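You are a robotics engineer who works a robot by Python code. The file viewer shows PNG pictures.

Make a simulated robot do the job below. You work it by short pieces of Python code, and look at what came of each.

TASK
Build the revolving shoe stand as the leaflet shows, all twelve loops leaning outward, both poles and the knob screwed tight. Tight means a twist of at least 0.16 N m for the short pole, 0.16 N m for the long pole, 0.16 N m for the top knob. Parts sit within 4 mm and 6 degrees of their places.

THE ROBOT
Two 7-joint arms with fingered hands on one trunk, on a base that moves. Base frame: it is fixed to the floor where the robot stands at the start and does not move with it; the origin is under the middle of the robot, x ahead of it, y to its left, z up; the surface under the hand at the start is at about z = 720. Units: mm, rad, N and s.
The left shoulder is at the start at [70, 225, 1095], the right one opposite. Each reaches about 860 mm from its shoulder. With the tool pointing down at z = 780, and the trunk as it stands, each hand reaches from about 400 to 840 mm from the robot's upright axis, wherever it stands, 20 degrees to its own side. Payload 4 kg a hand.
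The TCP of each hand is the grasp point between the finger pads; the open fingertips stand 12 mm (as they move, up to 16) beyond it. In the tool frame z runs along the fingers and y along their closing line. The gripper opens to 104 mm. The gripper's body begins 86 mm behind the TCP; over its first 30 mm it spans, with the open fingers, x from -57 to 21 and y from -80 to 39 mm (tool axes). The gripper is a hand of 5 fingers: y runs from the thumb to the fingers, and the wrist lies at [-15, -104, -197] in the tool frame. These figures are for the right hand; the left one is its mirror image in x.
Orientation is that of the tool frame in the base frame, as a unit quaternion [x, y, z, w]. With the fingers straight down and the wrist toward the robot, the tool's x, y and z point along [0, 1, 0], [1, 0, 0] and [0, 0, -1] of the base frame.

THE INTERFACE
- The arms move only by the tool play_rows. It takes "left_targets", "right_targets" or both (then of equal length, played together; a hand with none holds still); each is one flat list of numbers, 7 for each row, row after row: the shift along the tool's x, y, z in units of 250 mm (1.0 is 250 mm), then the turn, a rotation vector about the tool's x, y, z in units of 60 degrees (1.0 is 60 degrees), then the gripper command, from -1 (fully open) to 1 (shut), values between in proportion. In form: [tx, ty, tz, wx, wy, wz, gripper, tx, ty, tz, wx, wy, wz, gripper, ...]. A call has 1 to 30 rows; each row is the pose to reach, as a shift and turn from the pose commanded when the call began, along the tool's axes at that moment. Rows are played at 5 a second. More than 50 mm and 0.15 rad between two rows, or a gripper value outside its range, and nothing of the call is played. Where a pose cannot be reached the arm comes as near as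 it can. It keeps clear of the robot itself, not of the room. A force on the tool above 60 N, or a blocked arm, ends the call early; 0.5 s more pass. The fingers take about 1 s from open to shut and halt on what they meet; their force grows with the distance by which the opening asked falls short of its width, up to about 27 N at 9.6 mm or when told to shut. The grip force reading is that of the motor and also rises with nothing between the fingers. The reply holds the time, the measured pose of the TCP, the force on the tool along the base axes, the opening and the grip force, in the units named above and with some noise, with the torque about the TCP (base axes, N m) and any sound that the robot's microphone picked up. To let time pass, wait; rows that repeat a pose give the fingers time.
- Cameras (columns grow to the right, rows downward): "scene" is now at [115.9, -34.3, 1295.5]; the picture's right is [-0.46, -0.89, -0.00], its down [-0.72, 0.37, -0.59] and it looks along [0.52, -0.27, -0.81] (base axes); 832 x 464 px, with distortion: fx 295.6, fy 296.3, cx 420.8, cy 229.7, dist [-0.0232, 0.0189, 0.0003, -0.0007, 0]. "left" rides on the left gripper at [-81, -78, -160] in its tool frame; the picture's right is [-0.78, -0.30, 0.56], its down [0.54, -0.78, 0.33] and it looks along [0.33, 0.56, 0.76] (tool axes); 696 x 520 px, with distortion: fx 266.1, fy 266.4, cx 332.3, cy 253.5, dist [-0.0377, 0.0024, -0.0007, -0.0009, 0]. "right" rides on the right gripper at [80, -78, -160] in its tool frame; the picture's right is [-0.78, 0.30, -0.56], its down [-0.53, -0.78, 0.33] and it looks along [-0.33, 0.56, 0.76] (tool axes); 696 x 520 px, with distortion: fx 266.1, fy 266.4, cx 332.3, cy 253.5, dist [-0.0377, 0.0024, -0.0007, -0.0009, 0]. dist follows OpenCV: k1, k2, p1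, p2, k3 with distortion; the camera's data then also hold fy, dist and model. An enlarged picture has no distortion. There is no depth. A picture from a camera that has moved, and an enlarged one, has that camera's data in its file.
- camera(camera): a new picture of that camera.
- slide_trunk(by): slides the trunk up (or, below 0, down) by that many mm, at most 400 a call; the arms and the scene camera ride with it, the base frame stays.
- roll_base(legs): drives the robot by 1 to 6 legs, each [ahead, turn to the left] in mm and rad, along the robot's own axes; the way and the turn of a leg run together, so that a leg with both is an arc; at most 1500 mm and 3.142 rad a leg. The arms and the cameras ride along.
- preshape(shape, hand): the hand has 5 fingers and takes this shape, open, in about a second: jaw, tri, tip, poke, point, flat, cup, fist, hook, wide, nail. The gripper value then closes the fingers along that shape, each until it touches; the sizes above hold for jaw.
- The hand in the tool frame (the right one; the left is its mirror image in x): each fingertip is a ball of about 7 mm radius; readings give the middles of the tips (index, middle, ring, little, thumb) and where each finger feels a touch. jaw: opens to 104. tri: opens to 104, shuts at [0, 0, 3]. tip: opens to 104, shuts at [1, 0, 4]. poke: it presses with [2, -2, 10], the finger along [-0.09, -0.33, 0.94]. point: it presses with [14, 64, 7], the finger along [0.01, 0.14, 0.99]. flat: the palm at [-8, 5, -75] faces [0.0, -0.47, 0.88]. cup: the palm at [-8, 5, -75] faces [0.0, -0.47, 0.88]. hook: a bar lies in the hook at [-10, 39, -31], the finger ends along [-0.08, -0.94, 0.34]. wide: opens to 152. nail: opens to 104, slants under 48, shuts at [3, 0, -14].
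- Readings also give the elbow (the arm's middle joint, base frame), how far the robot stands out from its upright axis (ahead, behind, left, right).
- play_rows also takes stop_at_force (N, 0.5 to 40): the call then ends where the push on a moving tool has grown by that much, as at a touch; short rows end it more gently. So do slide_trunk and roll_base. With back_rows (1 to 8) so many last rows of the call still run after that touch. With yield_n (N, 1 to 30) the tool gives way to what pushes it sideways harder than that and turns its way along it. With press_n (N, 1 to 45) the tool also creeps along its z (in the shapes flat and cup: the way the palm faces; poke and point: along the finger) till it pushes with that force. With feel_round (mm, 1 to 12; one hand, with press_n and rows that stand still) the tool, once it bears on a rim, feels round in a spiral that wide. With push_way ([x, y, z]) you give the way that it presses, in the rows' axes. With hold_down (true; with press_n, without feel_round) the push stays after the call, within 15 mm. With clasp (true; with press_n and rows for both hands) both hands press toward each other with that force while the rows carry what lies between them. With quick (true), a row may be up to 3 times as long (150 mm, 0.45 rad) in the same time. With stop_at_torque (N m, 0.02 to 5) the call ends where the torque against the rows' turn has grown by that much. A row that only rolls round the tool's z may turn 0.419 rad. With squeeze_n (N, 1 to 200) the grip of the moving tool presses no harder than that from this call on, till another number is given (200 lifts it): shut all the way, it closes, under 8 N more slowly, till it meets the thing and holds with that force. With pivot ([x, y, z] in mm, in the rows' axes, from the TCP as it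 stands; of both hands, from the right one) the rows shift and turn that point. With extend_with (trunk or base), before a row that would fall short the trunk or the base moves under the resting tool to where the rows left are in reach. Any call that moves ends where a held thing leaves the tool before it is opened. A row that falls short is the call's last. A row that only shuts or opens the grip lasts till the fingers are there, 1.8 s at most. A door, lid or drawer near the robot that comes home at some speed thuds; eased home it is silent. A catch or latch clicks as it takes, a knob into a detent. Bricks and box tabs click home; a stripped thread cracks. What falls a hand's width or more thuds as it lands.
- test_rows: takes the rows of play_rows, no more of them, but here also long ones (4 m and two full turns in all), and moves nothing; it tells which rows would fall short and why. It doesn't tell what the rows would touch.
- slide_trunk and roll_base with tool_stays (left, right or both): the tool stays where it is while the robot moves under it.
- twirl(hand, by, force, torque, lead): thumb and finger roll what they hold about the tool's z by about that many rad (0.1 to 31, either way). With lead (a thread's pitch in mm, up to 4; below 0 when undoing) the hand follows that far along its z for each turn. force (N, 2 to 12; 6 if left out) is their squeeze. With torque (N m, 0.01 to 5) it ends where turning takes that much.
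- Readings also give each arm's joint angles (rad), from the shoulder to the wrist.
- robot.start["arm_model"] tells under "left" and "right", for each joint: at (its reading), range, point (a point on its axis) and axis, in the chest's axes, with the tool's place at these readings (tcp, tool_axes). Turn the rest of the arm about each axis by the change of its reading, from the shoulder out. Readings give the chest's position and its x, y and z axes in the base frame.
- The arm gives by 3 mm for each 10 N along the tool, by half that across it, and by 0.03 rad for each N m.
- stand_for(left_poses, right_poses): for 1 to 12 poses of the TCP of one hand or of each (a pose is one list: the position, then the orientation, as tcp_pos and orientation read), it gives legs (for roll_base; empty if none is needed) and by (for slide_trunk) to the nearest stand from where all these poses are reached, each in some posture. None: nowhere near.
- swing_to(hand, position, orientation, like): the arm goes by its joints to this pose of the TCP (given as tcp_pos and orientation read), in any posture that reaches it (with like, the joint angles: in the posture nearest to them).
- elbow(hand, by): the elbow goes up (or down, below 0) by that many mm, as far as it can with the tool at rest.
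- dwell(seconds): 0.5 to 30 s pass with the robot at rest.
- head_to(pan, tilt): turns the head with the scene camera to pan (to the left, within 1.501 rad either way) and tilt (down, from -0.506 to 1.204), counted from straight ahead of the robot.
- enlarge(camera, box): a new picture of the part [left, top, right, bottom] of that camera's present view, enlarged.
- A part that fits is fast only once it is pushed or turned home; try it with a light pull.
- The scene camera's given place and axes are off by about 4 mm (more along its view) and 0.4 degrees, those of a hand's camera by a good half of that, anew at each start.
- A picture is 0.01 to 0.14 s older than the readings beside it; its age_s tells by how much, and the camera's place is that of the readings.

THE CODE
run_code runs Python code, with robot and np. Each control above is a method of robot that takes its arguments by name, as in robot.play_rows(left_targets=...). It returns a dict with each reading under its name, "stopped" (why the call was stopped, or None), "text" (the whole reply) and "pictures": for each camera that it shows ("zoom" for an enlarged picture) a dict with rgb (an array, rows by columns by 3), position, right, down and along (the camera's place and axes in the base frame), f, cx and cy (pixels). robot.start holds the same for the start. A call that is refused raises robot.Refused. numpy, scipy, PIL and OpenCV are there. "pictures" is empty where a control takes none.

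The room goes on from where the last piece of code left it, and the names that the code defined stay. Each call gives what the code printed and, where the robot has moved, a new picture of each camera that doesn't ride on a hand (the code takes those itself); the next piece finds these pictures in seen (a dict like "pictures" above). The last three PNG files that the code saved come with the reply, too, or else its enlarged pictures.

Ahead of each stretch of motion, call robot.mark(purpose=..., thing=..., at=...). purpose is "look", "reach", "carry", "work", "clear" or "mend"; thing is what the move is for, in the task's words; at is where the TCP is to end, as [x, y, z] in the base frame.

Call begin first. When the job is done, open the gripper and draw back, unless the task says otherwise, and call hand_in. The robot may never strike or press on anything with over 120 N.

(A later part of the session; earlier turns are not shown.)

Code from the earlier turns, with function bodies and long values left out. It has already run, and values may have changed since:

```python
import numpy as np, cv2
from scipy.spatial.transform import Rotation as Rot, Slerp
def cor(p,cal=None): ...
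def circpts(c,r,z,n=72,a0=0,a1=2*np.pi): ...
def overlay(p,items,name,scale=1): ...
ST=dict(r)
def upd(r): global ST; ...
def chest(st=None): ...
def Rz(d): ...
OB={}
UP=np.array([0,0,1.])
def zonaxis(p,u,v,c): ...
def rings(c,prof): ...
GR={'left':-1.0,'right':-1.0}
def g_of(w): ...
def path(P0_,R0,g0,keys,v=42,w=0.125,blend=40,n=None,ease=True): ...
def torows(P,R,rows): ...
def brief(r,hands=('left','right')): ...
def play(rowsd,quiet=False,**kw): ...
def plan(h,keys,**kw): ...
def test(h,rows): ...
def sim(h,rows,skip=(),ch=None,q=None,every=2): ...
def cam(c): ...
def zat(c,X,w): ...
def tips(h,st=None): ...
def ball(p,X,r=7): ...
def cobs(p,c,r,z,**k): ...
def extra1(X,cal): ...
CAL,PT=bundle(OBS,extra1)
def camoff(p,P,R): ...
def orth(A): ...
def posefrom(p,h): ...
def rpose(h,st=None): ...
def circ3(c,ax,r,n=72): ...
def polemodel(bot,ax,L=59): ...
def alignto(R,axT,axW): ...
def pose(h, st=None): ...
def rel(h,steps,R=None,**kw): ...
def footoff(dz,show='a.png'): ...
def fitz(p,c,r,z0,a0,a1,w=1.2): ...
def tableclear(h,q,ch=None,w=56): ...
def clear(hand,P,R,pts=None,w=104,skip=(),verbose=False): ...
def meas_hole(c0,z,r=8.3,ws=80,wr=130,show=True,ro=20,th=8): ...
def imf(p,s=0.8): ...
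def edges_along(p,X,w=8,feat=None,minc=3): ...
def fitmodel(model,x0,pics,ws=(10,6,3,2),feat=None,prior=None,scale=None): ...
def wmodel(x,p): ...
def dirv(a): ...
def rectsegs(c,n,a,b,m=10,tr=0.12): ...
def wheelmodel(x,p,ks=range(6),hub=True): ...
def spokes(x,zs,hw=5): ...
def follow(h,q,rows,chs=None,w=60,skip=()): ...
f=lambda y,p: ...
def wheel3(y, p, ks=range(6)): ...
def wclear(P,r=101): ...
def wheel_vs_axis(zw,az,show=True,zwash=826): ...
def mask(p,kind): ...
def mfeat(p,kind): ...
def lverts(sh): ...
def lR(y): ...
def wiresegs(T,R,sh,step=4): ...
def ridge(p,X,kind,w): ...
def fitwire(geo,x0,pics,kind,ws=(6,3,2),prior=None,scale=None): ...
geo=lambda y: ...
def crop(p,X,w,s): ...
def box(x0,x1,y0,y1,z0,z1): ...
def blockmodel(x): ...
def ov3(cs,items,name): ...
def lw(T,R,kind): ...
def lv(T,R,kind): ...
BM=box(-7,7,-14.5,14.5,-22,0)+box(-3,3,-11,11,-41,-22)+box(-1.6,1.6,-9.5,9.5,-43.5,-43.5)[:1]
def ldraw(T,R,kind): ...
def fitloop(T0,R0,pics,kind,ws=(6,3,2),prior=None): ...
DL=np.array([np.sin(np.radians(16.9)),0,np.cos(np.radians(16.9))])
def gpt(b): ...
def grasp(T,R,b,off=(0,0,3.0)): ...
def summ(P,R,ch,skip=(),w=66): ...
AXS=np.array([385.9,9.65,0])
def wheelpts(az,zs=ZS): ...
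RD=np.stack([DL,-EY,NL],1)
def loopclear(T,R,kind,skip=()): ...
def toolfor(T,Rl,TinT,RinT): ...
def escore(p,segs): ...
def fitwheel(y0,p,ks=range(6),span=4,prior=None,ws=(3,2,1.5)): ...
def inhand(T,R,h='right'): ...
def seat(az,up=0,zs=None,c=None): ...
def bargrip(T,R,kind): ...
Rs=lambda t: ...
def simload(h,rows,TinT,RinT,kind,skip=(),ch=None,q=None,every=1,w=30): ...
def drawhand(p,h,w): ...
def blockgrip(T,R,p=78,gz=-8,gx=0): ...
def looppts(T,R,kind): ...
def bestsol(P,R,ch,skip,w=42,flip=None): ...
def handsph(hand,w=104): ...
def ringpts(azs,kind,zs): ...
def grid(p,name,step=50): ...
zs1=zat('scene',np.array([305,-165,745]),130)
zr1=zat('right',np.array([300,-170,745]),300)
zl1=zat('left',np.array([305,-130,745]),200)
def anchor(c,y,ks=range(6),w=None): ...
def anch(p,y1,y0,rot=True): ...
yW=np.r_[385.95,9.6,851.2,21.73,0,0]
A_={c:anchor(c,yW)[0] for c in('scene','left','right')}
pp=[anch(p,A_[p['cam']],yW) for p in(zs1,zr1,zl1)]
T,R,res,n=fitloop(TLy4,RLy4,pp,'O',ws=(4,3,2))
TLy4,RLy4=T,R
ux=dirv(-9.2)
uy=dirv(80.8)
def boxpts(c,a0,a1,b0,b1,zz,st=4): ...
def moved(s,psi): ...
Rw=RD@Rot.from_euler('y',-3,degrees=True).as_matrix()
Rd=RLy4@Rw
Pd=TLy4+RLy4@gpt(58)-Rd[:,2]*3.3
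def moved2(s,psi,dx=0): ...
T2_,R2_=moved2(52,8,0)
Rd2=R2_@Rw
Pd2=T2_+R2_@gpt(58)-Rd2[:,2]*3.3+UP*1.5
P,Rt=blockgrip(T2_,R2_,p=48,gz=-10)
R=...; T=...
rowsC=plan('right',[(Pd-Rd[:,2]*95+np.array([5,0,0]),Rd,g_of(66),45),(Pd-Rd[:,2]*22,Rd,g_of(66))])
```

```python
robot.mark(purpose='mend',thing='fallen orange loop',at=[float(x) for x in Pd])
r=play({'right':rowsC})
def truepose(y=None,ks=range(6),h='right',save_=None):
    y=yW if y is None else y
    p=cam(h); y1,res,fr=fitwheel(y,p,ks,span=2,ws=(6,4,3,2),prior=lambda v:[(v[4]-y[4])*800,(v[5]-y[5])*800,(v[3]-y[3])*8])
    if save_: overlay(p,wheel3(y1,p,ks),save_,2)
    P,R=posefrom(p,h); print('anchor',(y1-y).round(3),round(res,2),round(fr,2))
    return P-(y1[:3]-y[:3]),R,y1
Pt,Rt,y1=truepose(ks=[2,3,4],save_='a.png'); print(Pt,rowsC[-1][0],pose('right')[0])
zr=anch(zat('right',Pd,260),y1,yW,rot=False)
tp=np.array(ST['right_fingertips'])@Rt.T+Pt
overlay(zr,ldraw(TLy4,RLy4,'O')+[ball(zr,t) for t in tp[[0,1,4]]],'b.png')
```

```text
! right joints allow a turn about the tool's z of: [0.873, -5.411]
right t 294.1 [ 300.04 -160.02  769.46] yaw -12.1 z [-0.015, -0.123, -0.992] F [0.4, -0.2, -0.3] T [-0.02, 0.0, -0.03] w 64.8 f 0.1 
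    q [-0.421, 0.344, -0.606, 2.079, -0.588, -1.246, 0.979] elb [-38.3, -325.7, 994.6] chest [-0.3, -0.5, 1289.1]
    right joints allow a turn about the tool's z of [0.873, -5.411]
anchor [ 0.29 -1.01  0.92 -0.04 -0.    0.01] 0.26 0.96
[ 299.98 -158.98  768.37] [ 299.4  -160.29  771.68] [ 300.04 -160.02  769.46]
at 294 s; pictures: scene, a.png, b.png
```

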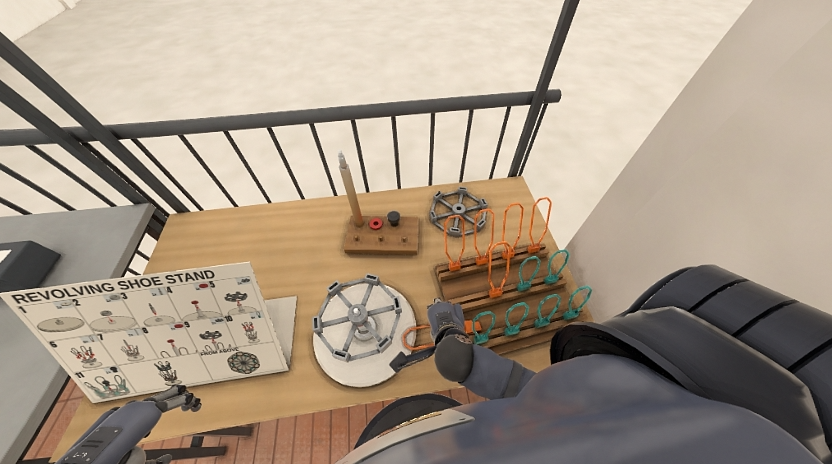

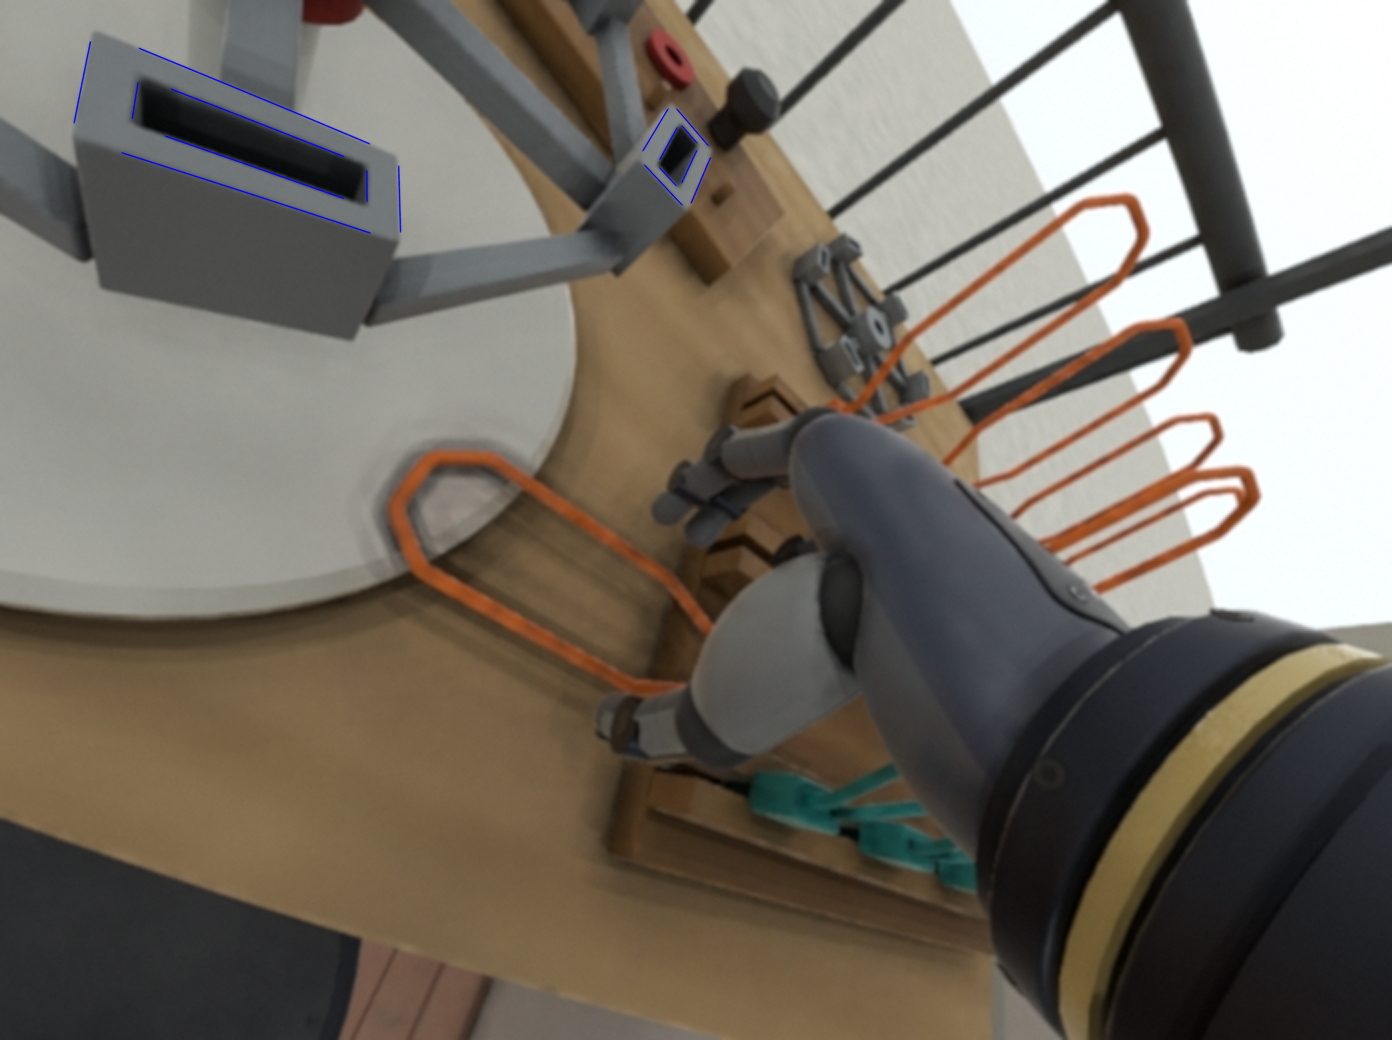

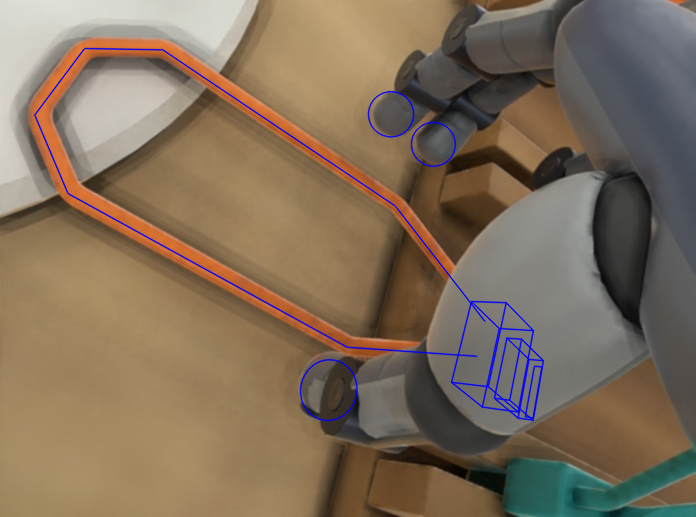

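```python
d=Pd-Pt+UP*0.5; print(d)
r=rel('right',[(d*0.5,g_of(64)),(d,g_of(60))],stop_at_force=6)
if not r['stopped']:
    r=rel('right',[((0,0,0),1)],squeeze_n=3)
    print(ST['right_fingertips'])
    Pt,Rt,y1=truepose(ks=[2,3,4]); print(Pt,Pd)
    zr=anch(zat('right',Pd,260),y1,yW,rot=False)
    tp=np.array(ST['right_fingertips'])@Rt.T+Pt
    overlay(zr,ldraw(TLy4,RLy4,'O')+[ball(zr,t) for t in tp[[0,1,4]]],'b.png')
```

```text
[ -0.97  -4.04 -18.02]
  ! right joints allow a turn about the tool's z of: [0.873, -5.411]
right t 295.3 [ 298.77 -166.85  753.31] yaw -12.2 z [-0.018, -0.123, -0.992] F [-0.5, -1.0, -1.0] T [0.04, -0.01, 0.03] w 58.8 f 0.0 
    q [-0.426, 0.354, -0.593, 2.032, -0.586, -1.194, 1.009] elb [-39.6, -330.3, 997.7] chest [-0.4, -0.4, 1289.1]
    right joints allow a turn about the tool's z of [0.873, -5.411]
  ! right joints allow a turn about the tool's z of: [0.873, -5.411]
right t 296.4 [ 298.64 -166.73  753.42] yaw -12.2 z [-0.018, -0.123, -0.992] F [-1.1, 0.1, 1.4] T [0.0, 0.02, 0.02] w 48.9 f 3.1 
    q [-0.426, 0.354, -0.593, 2.032, -0.586, -1.196, 1.007] elb [-39.6, -330.3, 997.7] chest [-0.5, -0.3, 1289.1]
    right_mean force [0.2, -0.08, 0.15]
    right_touch [[8.1, 26.3, 5.0], [-7.4, 26.3, 5.3], None, None, [0.1, -25.6, 3.6]]
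    right joints allow a turn about the tool's z of [0.873, -5.411]
[[8.4, 32.0, 4.0], [-7.6, 31.9, 4.9], [-24.8, -6.9, -57.6], [-36.0, -7.9, -65.3], [1.2, -33.0, 3.0]]
anchor [-0.81 -1.26  0.48  0.01  0.    0.  ] 0.27 0.86
[ 298.86 -165.7   751.54] [ 299.01 -163.02  749.85]
at 296 s; pictures: scene, b.png
```

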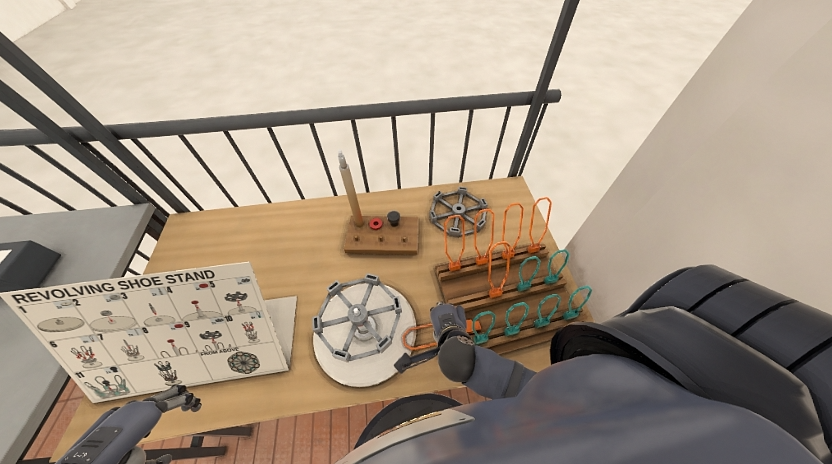

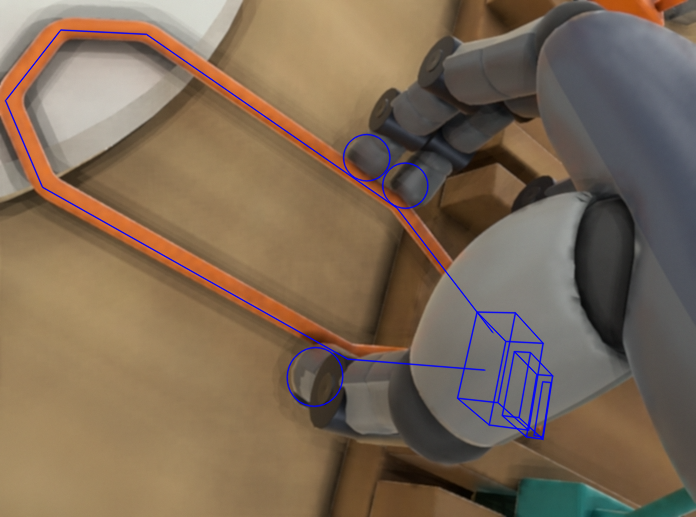

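```python
d=Pd2-Pd; rv=np.array([0,0,np.radians(8)])
r=rel('right',[(d*t,1,rv*t) for t in (0.1,0.3,0.55,0.8,0.95,1)])
print(ST['right_fingertips'])
Pt,Rt,y1=truepose(ks=[2,3,4],save_='a.png'); print(Pt,Pd2)
zr=anch(zat('right',Pd2,300),y1,yW,rot=False)
zs=zat('scene',T2_+R2_@gpt(50),150); ys=anchor('left',yW)[0]; zl=anch(zat('left',Pd2,220),ys,yW)
T,R,res,n=fitloop(T2_,R2_,[zr,zs,zl],'O',ws=(6,3,2)); print(T,R,res,n,T2_)
tp=np.array(ST['right_fingertips'])@Rt.T+Pt
overlay(zr,ldraw(T,R,'O')+[ball(zr,t) for t in tp[[0,1,4]]],'a.png'); overlay(zs,ldraw(T,R,'O'),'b.png'); overlay(zl,ldraw(T,R,'O'),'c.png')
```

```text
! right joints allow a turn about the tool's z of: [0.873, -5.236]
right t 298.0 [ 300.04 -114.95  754.93] yaw -4.5 z [-0.001, -0.131, -0.991] F [0.7, 0.4, 0.0] T [0.0, 0.01, 0.0] w 49.0 f 3.0 
    q [-0.367, 0.3, -0.705, 1.991, -0.621, -1.199, 0.934] elb [-26.6, -310.6, 988.4] chest [-0.3, -0.5, 1289.7]
    right_touch [[7.5, 25.7, 5.6], [-8.2, 26.7, 4.7], None, None, [-0.3, -27.2, 5.3]]
    right joints allow a turn about the tool's z of [0.873, -5.236]
[[8.4, 32.0, 4.0], [-8.6, 32.8, 3.5], [-24.8, -6.0, -59.9], [-35.9, -6.5, -66.2], [1.2, -33.0, 3.0]]
anchor [ 0.39 -1.38  1.62  0.05 -0.    0.  ] 0.25 0.93
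[ 299.85 -114.06  752.64] [ 300.38 -110.79  751.35]
[ 296.55 -171.89  747.67] [[ 0.04 -1.    0.06]
 [ 0.23  0.07  0.97]
 [-0.97 -0.02  0.23]] 0.07803858585683436 137 [ 295.73 -171.22  748.03]
at 298 s; pictures: scene, a.png, b.png, c.png
```

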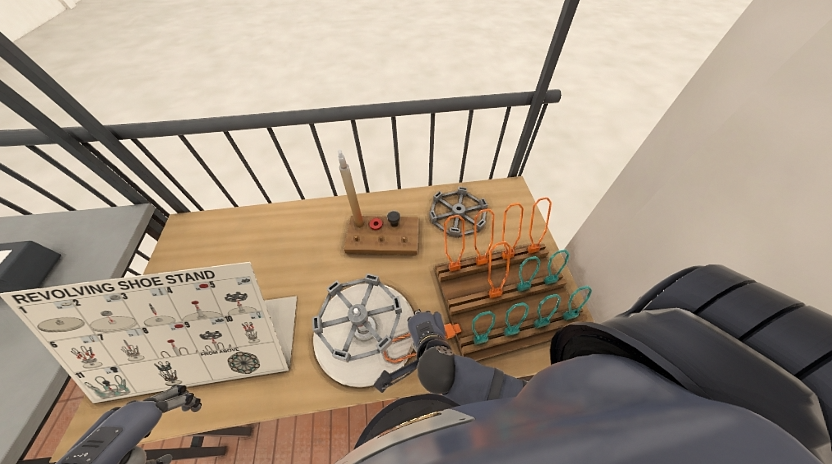

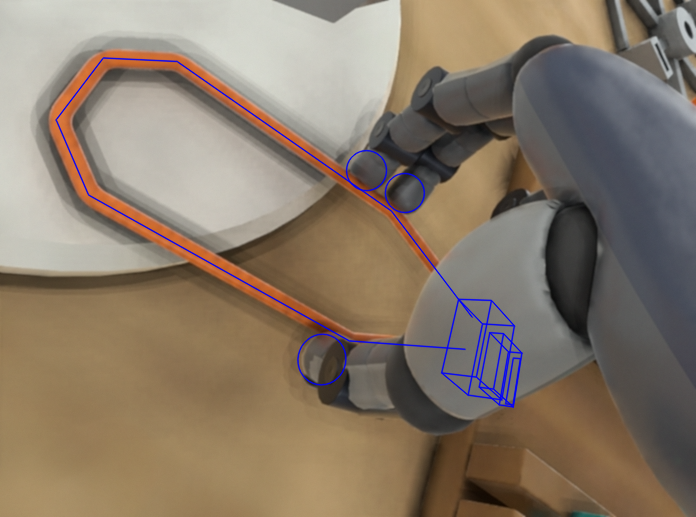

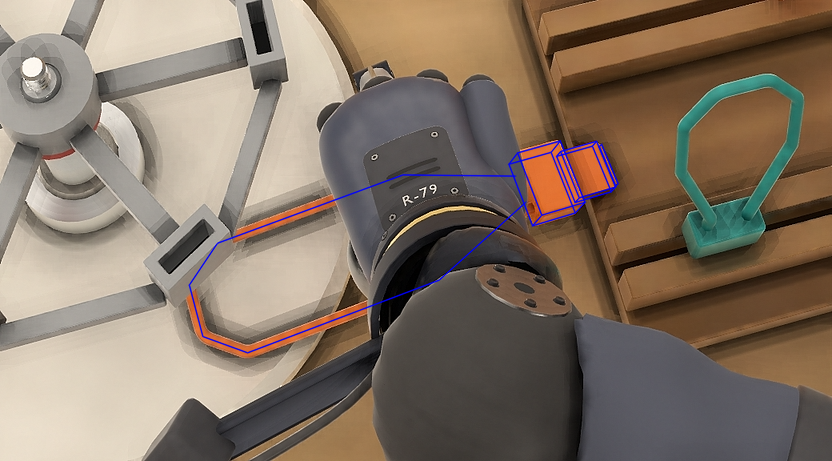

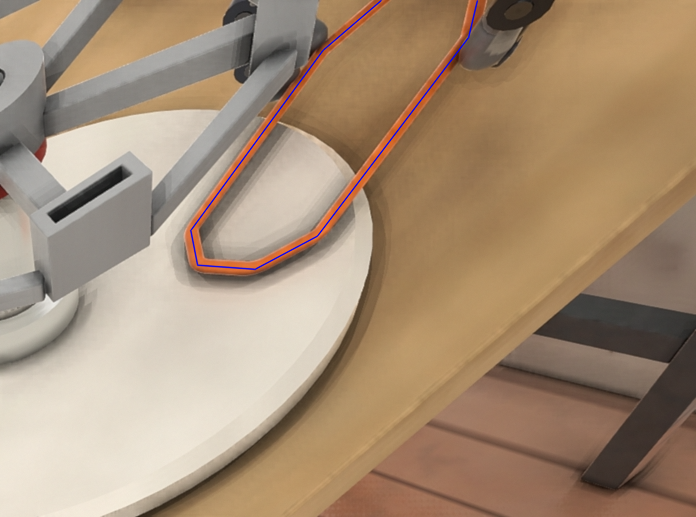

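```python
TL5,RL5=T,R
Pb,Rb=blockgrip(TL5,RL5,p=48,gz=-10.5); print(Pb,clear('right',Pb,Rb,None,42))
def playfrom(h,P,R,rows,**kw):
    """play absolute rows, taking (P,R) as the true present pose"""
    n=len(rows); nc=int(np.ceil(n/30)); m=int(np.ceil(n/nc))
    for i in range(0,n,m):
        r=upd(robot.play_rows(**{h+'_targets':torows(P,R,rows[i:i+m])},**kw)); P,R,GR[h]=rows[min(i+m,n)-1]
        if r['stopped']: break
    brief(r,[h]); return r
r=rel('right',[((0,0,0),g_of(62))])
rows=path(Pt,Rt,g_of(62),[(Pt*0.5+Pb*0.5+UP*4,Slerp([0,1],Rot.from_matrix([Rt,Rb]))(0.4).as_matrix(),g_of(54),20),(Pb,Rb,g_of(42))],v=30)
sim('right',rows,every=1,skip=['table'])
r=playfrom('right',Pt,Rt,rows,stop_at_force=6)
Pt,Rt,y1=truepose(ks=[2,3,4],save_='c.png'); print(Pt,Pb)
zr=anch(zat('right',Pb,260),y1,yW,rot=False)
zs=zat('scene',TL5+RL5@gpt(50),150); zl=anch(zat('left',Pd2,220),anchor('left',yW)[0],yW)
T,R,res,n=fitloop(TL5,RL5,[zr,zs,zl],'O',ws=(6,3,2)); print(T,R,res,n)
tp=np.array(ST['right_fingertips'])@Rt.T+Pt; print(((tp[[0,1,4]]-T)@R).round(1))
overlay(zr,ldraw(T,R,'O')+[ball(zr,t) for t in tp[[0,1,4]]],'a.png'); overlay(zs,ldraw(T,R,'O')+[ball(zs,t) for t in tp[[0,1,4]]],'b.png')
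```

```text
[ 295.96 -180.38  747.71] [(7, 'railT', 'thumb'), (8, 'railM', 'finger'), (13, 'table', 'finger')]
  ! right joints allow a turn about the tool's z of: [0.873, -5.236]
right t 299.2 [ 300.08 -114.52  755.03] yaw -4.5 z [-0.0, -0.13, -0.992] F [0.3, 1.1, 0.5] T [0.01, 0.01, 0.0] w 63.9 f 0.2 
    q [-0.367, 0.298, -0.705, 1.991, -0.621, -1.199, 0.934] elb [-26.6, -310.6, 988.4] chest [-0.4, -0.4, 1289.7]
    right_mean force [0.23, -0.02, 0.08]
    right joints allow a turn about the tool's z of [0.873, -5.236]
0 [ 300. -120.  753.] e0 [-0.36  0.3  -0.71  1.98 -0.64 -1.22  0.93] [ -26. -309.  986.] [(6, 'disc', 'finger'), (24, 'stud', 'body')]
1 [ 299. -132.  753.] e0 [-0.36  0.3  -0.71  1.97 -0.68 -1.26  0.9 ] [ -25. -309.  986.] [(15, 'disc', 'finger'), (27, 'stud', 'body')]
2 [ 298. -148.  753.] e0 [-0.35  0.29 -0.72  1.95 -0.74 -1.31  0.87] [ -23. -308.  984.] [(30, 'disc', 'finger'), (31, 'stud', 'body')]
3 [ 297. -160.  752.] e0 [-0.34  0.28 -0.74  1.92 -0.81 -1.37  0.84] [ -20. -303.  982.] [(25, 'railM', 'finger'), (27, 'railT', 'thumb')]
4 [ 297. -170.  750.] e0 [-0.33  0.27 -0.75  1.88 -0.86 -1.41  0.82] [ -16. -299.  980.] [(16, 'railM', 'finger'), (17, 'railT', 'thumb')]
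5 [ 296. -177.  748.] e0 [-0.32  0.26 -0.76  1.85 -0.9  -1.43  0.81] [ -14. -297.  979.] [(11, 'railM', 'finger'), (11, 'railT', 'thumb')]
6 [ 296. -180.  748.] e0 [-0.31  0.26 -0.77  1.83 -0.92 -1.45  0.81] [ -13. -296.  978.] [(7, 'railT', 'thumb'), (8, 'railM', 'finger')]
  ! right joints allow a turn about the tool's z of: [1.047, -4.887]
right t 302.3 [ 295.92 -178.75  750.55] yaw -4.0 z [-0.024, -0.562, -0.827] F [-0.1, 0.6, 0.5] T [0.0, 0.01, 0.0] w 41.1 f 0.1 
    q [-0.325, 0.248, -0.756, 1.848, -0.922, -1.44, 0.794] elb [-16.2, -293.2, 978.0] chest [-0.4, -0.4, 1289.7]
    right joints allow a turn about the tool's z of [1.047, -4.887]
anchor [ 85.01 -32.09  14.43   0.    -0.     0.  ] 0.54 0.77
[ 211.8  -147.15  735.93] [ 295.96 -180.38  747.71]
[ 296.39 -171.51  747.84] [[ 0.03 -1.    0.06]
 [ 0.22  0.07  0.97]
 [-0.97 -0.01  0.22]] 0.12891821660631578 91
[[ 23.3  57.3  17.9]
 [ 10.7  58.4   7.2]
 [ 17.2 115.3  14. ]]
at 302 s; pictures: scene, c.png, a.png, b.png
```

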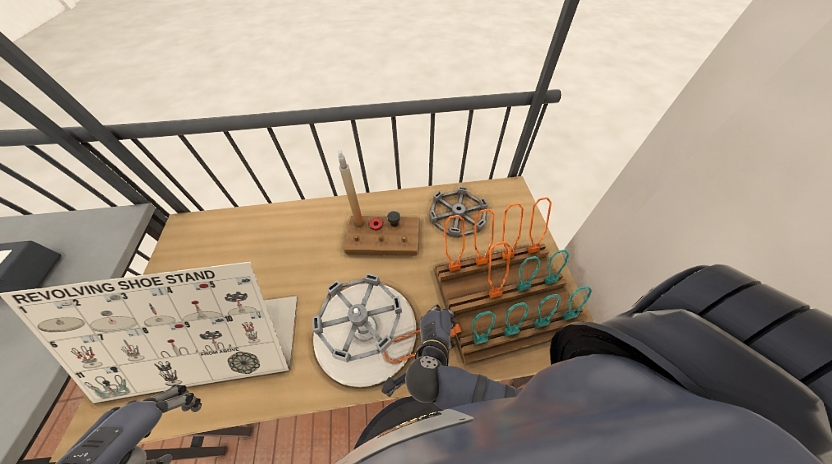

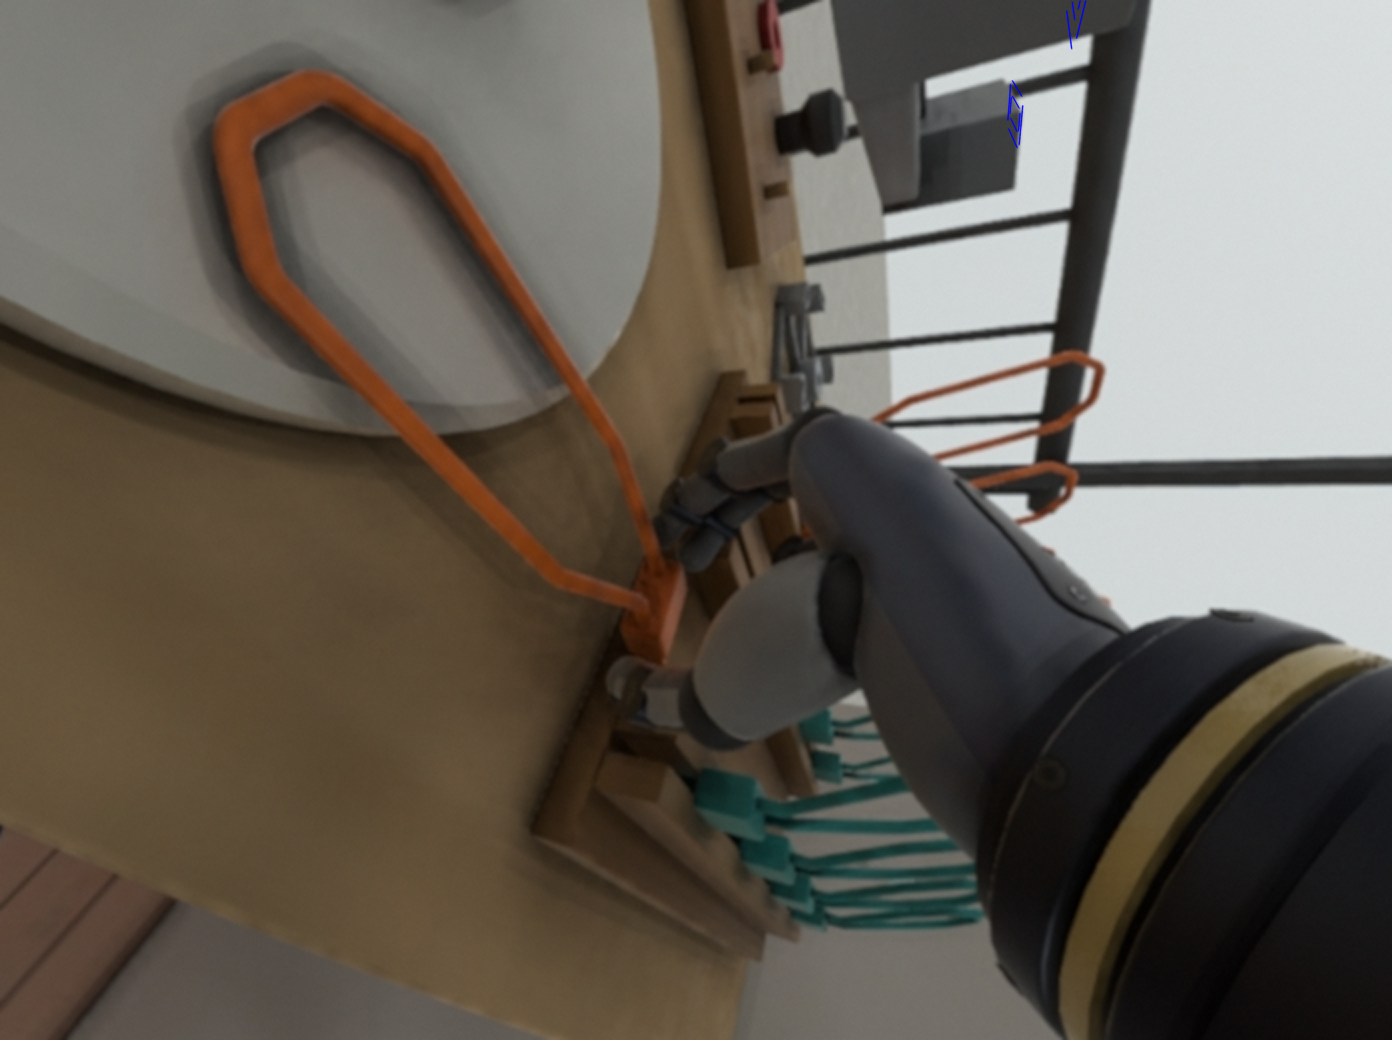

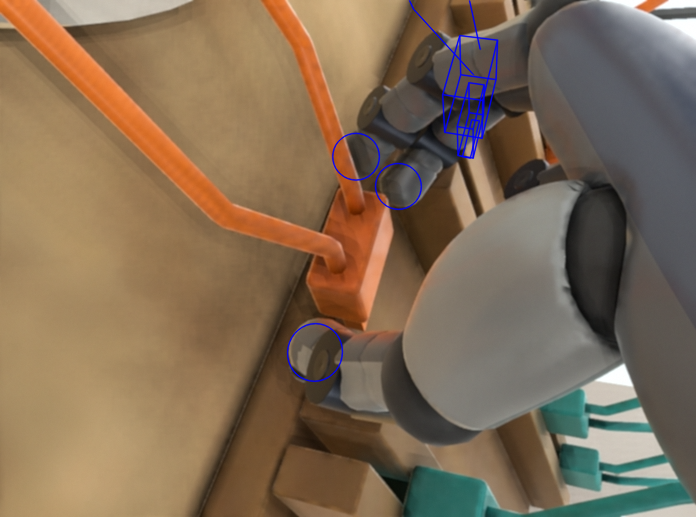

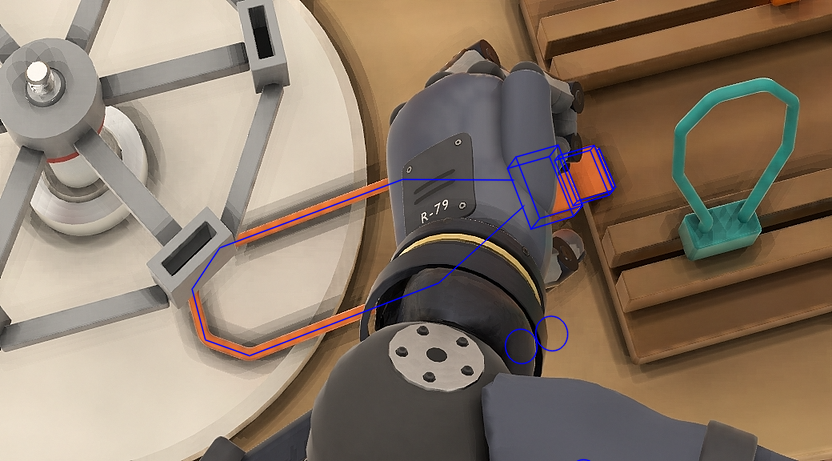

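```python
def loop_in_hand(T0,R0,kind,pics=None,rp=60,h='right',name=None,ws=(6,3,2)):
    p=cam(h); Pp,Rp=posefrom(p,h)
    z=zat(h,T0+R0@gpt(40 if kind=='O' else 30),340)
    T,R,res,n=fitloop(T0,R0,[p,z],kind,ws=ws,prior=lambda T,R:Rot.from_matrix(R@R0.T).as_rotvec()*rp)
    tp=np.array(ST[h+'_fingertips'])@Rp.T+Pp
    print('fit',res.round(2),n,'dT',(T-T0).round(2),'dR',np.degrees(Rot.from_matrix(R@R0.T).as_rotvec()).round(2),'\ntips in loop',((tp[[0,1,4]]-T)@R).round(1).tolist())
    if name:
        z2=zat(h,T+R@np.array([0,0,-5.]),150); ov3([z,z2],ldraw(T,R,kind)+[ball(z,t) for t in tp[[0,1,4]]],name)
    return T,R,Pp,Rp
T,R,Pp,Rp=loop_in_hand(T,R,'O',name='a.png')
print(Pp,blockgrip(T,R,p=48,gz=-10.5)[0])
```

```text
fit 0.06 112 dT [ 1.32 -1.49  2.07] dR [0.04 0.83 0.  ] 
tips in loop [[6.2, -28.5, -3.7], [-6.3, -27.2, -14.5], [1.0, 29.5, -7.8]]
[ 296.81 -179.24  750.36] [ 297.13 -181.5   750.04]
at 302 s; pictures: _t.png, a.png
```

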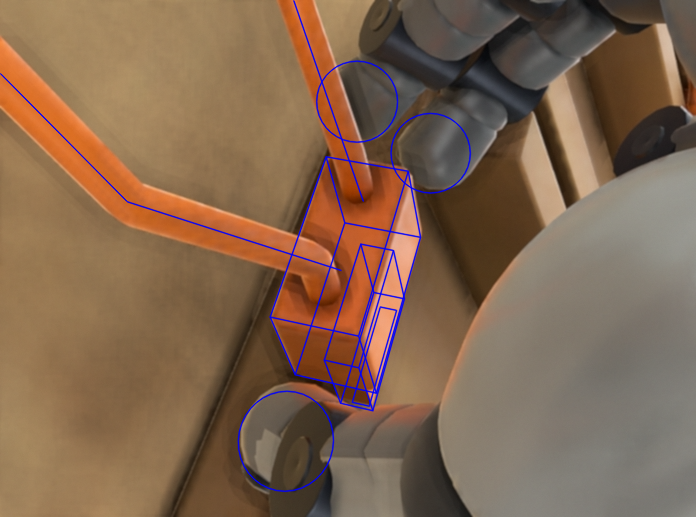

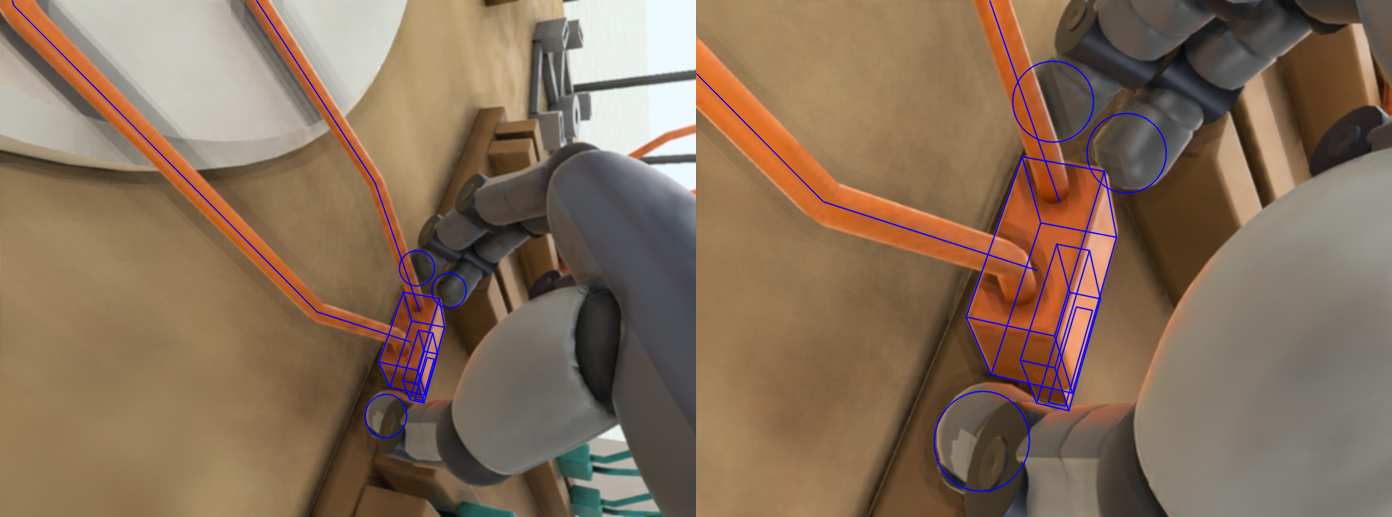

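```python
r=rel('right',[((0,0,0),1)],squeeze_n=10)
print(ST['right_fingertips'])
T,R,Pp,Rp=loop_in_hand(T,R,'O',name='a.png')
TinT,RinT=Rp.T@(T-Pp),Rp.T@R; print(TinT,RinT)
```

```text
! right joints allow a turn about the tool's z of: [1.047, -4.887]
right t 303.4 [ 295.9  -178.69  750.51] yaw -4.0 z [-0.024, -0.56, -0.828] F [0.3, -0.2, 0.1] T [0.0, -0.03, 0.0] w 25.9 f 9.5 
    q [-0.325, 0.248, -0.756, 1.848, -0.92, -1.44, 0.792] elb [-16.2, -293.2, 978.0] chest [-0.4, -0.5, 1289.7]
    right_mean force [-0.03, 0.41, 0.13]
    right_touch [[8.3, 15.1, 3.3], [-9.1, 15.6, 4.2], None, None, [0.1, -16.4, 2.5]]
    right joints allow a turn about the tool's z of [1.047, -4.887]
[[8.9, 20.1, 3.6], [-8.6, 19.9, 4.7], [-25.2, -7.7, -58.3], [-36.1, -7.3, -64.6], [-0.4, -22.5, 2.5]]
fit 0.06 111 dT [-0.45  0.34  0.19] dR [0.06 0.58 0.05] 
tips in loop [[6.6, -20.4, -2.8], [-5.4, -19.9, -15.6], [0.4, 22.4, -8.5]]
[ 5.56 -0.08 -3.46] [[ 0.73 -0.02  0.68]
 [-0.03 -1.    0.  ]
 [ 0.68 -0.02 -0.73]]
at 303 s; pictures: scene, _t.png, a.png
```

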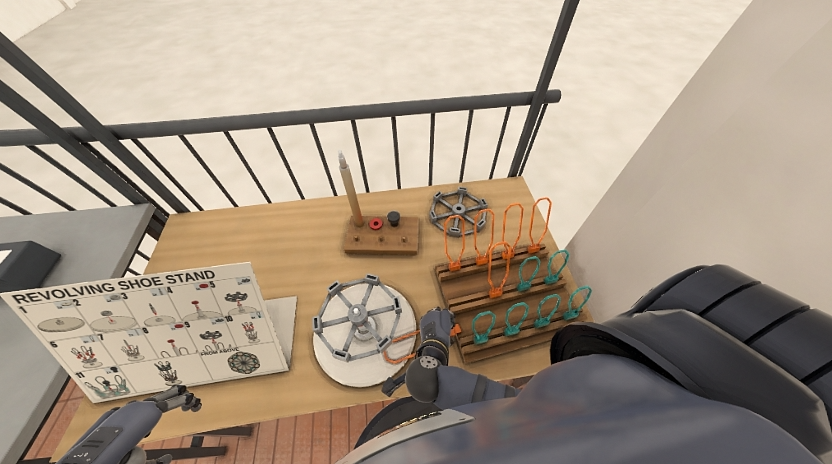

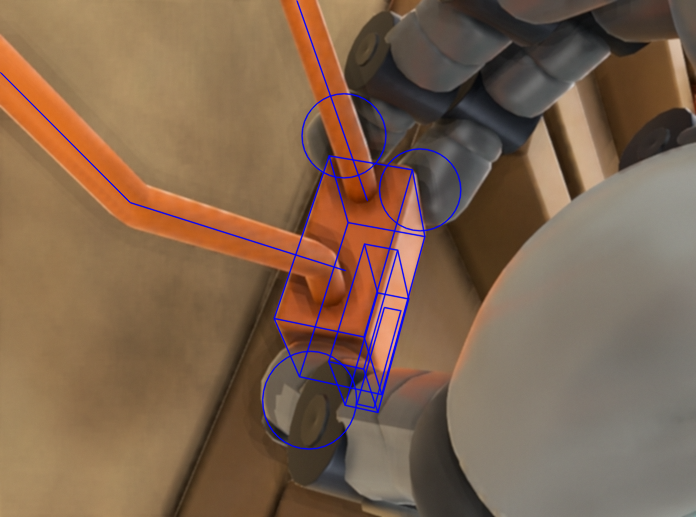

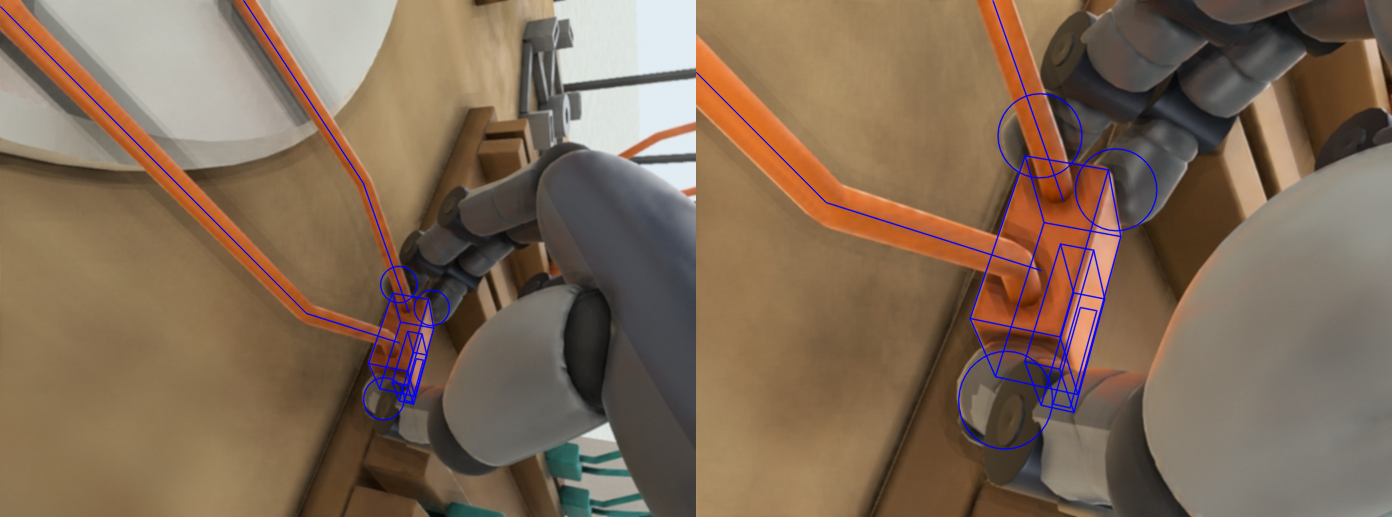

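```python
P,R=pose('right'); P=P+np.array([0,0,-1.5])
Tl,Rl=P+R@TinT,R@RinT; print(Tl,Rl)
OB['stud']=wheelpts(21.73)
Pi,Ri=toolfor(*seat(81.73,34),TinT,RinT)
def rotl(Rl,yaw,roll): return Rz(yaw)@Rl@Rot.from_euler('y',-roll,degrees=True).as_matrix()
keys=[toolfor(Tl+np.array([-4,2,32]),rotl(Rl,18,0),TinT,RinT)+(1,20),
      toolfor(Tl+np.array([-8,4,80]),rotl(Rl,26,14),TinT,RinT)+(1,30),
      toolfor(Tl+np.array([10,40,165]),rotl(Rl,16,45),TinT,RinT)+(1,50),
      (Pi+np.array([-6,-22,22]),Ri,1,25),(Pi,Ri,1)]
rowsB=path(P,R,1,keys,v=40,w=0.12)
q=simload('right',rowsB,TinT,RinT,'O',skip=['table','floor','disc'])
def arc(P,R,g,deg,c=None,step=0.125):
    c=AXS if c is None else c; n=int(np.ceil(abs(np.radians(deg))/step))+2
    ws=np.array([min(1,(i+1)/2,(n-i)/2.5) for i in range(n)]); ss=np.cumsum(ws)/ws.sum()
    c=np.array([c[0],c[1],0]); return [(c+Rz(deg*s)@(P-c),Rz(deg*s)@R,g) for s in ss]
Ps,Rs_=toolfor(*seat(81.73,0),TinT,RinT)
print(clear('right',Ps,Rs_,None,42))
sim('right',arc(Ps,Rs_,1,-37),q=q,skip=['stud'])
test('right',rowsB)
```

```text
[ 296.28 -172.16  748.76] [[ 0.   -1.    0.07]
 [ 0.22  0.07  0.97]
 [-0.97  0.01  0.22]]
0 [ 296. -178.  753.] e0 [-0.33  0.27 -0.76  1.87 -0.91 -1.42  0.78] [ -17. -300.  981.] (10, 'railT', 'thumb') ((13, 'railT'), 740)
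1 [ 295. -178.  761.] e0 [-0.34  0.31 -0.78  1.92 -0.9  -1.39  0.74] [ -19. -314.  985.] (9, 'railT', 'thumb') ((14, 'railT'), 748)
2 [ 294. -177.  773.] e0 [-0.35  0.38 -0.81  1.99 -0.87 -1.34  0.68] [ -21. -336.  993.] (10, 'railT', 'thumb') ((15, 'railT'), 760)
3 [ 294. -176.  787.] e0 [-0.37  0.46 -0.81  2.08 -0.81 -1.3   0.62] [ -21. -358. 1002.] (19, 'railT', 'thumb') ((21, 'railM'), 773)
4 [ 292. -175.  806.] e0 [-0.38  0.54 -0.78  2.19 -0.66 -1.25  0.59] [ -20. -383. 1015.] (28, 'T1', 'thumb') ((26, 'stud'), 789)
5 [ 292. -173.  825.] e0 [-0.39  0.62 -0.74  2.29 -0.51 -1.21  0.57] [ -16. -406. 1028.] (25, 'T1', 'thumb') ((29, 'stud'), 805)
6 [ 294. -167.  843.] e0 [-0.38  0.65 -0.69  2.36 -0.37 -1.2   0.59] [ -11. -416. 1034.] (31, 'T1', 'thumb') ((34, 'T1'), 820)
7 [ 297. -160.  859.] e0 [-0.37  0.67 -0.64  2.41 -0.24 -1.21  0.62] [  -7. -420. 1036.] (40, 'T1', 'thumb') ((39, 'T1'), 833)
8 [ 301. -152.  876.] e0 [-0.36  0.68 -0.58  2.45 -0.11 -1.21  0.66] [  -2. -425. 1037.] (51, 'T1', 'thumb') ((45, 'T1'), 847)
9 [ 304. -144.  892.] e0 [-0.34  0.69 -0.52  2.48  0.02 -1.21  0.7 ] [   3. -428. 1039.] (61, 'stud', 'finger') ((54, 'T1'), 861)
10 [ 311. -128.  905.] e2 [-0.3   0.68 -0.52  2.48  0.1  -1.2   0.77] [  14. -426. 1034.] (57, 'stud', 'finger') ((61, 'stud'), 872)
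11 [ 322. -100.  912.] e0 [-0.27  0.6  -0.53  2.47  0.1  -1.21  0.81] [  17. -402. 1017.] (50, 'stud', 'finger') ((41, 'stud'), 877)
12 [336. -65. 914.] e0 [-0.23  0.48 -0.57  2.42  0.06 -1.21  0.86] [  22. -367.  996.] (46, 'stud', 'finger') ((26, 'stud'), 879)
13 [351. -29. 917.] e0 [-0.21  0.36 -0.6   2.35  0.01 -1.18  0.91] [  25. -331.  980.] (49, 'stud', 'finger') ((37, 'stud'), 880)
14 [365.   7. 920.] e0 [-0.2   0.25 -0.62  2.28 -0.05 -1.13  0.96] [  26. -294.  970.] (33, 'stud', 'finger') ((13, 'stud'), 882)
15 [380.  43. 922.] e0 [-0.19  0.14 -0.64  2.2  -0.11 -1.07  1.02] [  27. -258.  964.] (42, 'stud', 'finger') ((29, 'stud'), 885)
16 [392.  73. 922.] e0 [-0.19  0.05 -0.66  2.12 -0.16 -1.    1.07] [  27. -229.  962.] (53, 'stud', 'finger') ((34, 'stud'), 885)
17 [397.  90. 910.] e0 [-0.18  0.01 -0.67  2.05 -0.19 -0.95  1.09] [  28. -216.  962.] (40, 'stud', 'finger') ((17, 'stud'), 873)
18 [399.  97. 903.] e0 [-0.18 -0.01 -0.68  2.01 -0.21 -0.93  1.1 ] [  30. -210.  962.] (32, 'stud', 'finger') ((10, 'stud'), 865)
[(6, 'stud', 'finger'), (77, 'leaflet', 'finger'), (109, 'strut', 'finger')]
0 [403.  97. 869.] e0 [-0.21 -0.03 -0.65  1.91 -0.28 -0.81  1.15] [  19. -204.  964.] [(80, 'leaflet', 'finger'), (112, 'disc', 'finger')]
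2 [419.  92. 869.] e0 [-0.28 -0.18 -0.59  1.87 -0.53 -0.79  1.26] [  -3. -155.  976.] [(81, 'leaflet', 'finger'), (110, 'strut', 'finger')]
4 [434.  84. 869.] e0 [-0.34 -0.34 -0.53  1.81 -0.8  -0.75  1.42] [ -16. -106.  994.] [(86, 'leaflet', 'thumb'), (104, 'strut', 'finger')]
6 [446.  74. 869.] e0 [-0.31 -0.37 -0.55  1.75 -1.02 -0.84  1.68] [ -7. -96. 996.] [(93, 'leaflet', 'thumb'), (104, 'strut', 'finger')]
7 [449.  72. 869.] e0 [-0.3  -0.37 -0.56  1.74 -1.06 -0.87  1.74] [ -3. -96. 995.] [(95, 'leaflet', 'thumb'), (105, 'strut', 'finger')]
every row is in reach
right fingertips at the last pose, as now bent (base frame): [[420.0, 104.0, 904.0], [417.0, 91.0, 892.0], [381.0, 42.0, 926.0], [378.0, 30.0, 923.0], [378.0, 104.0, 898.0]]
at 303 s; pictures: scene
```

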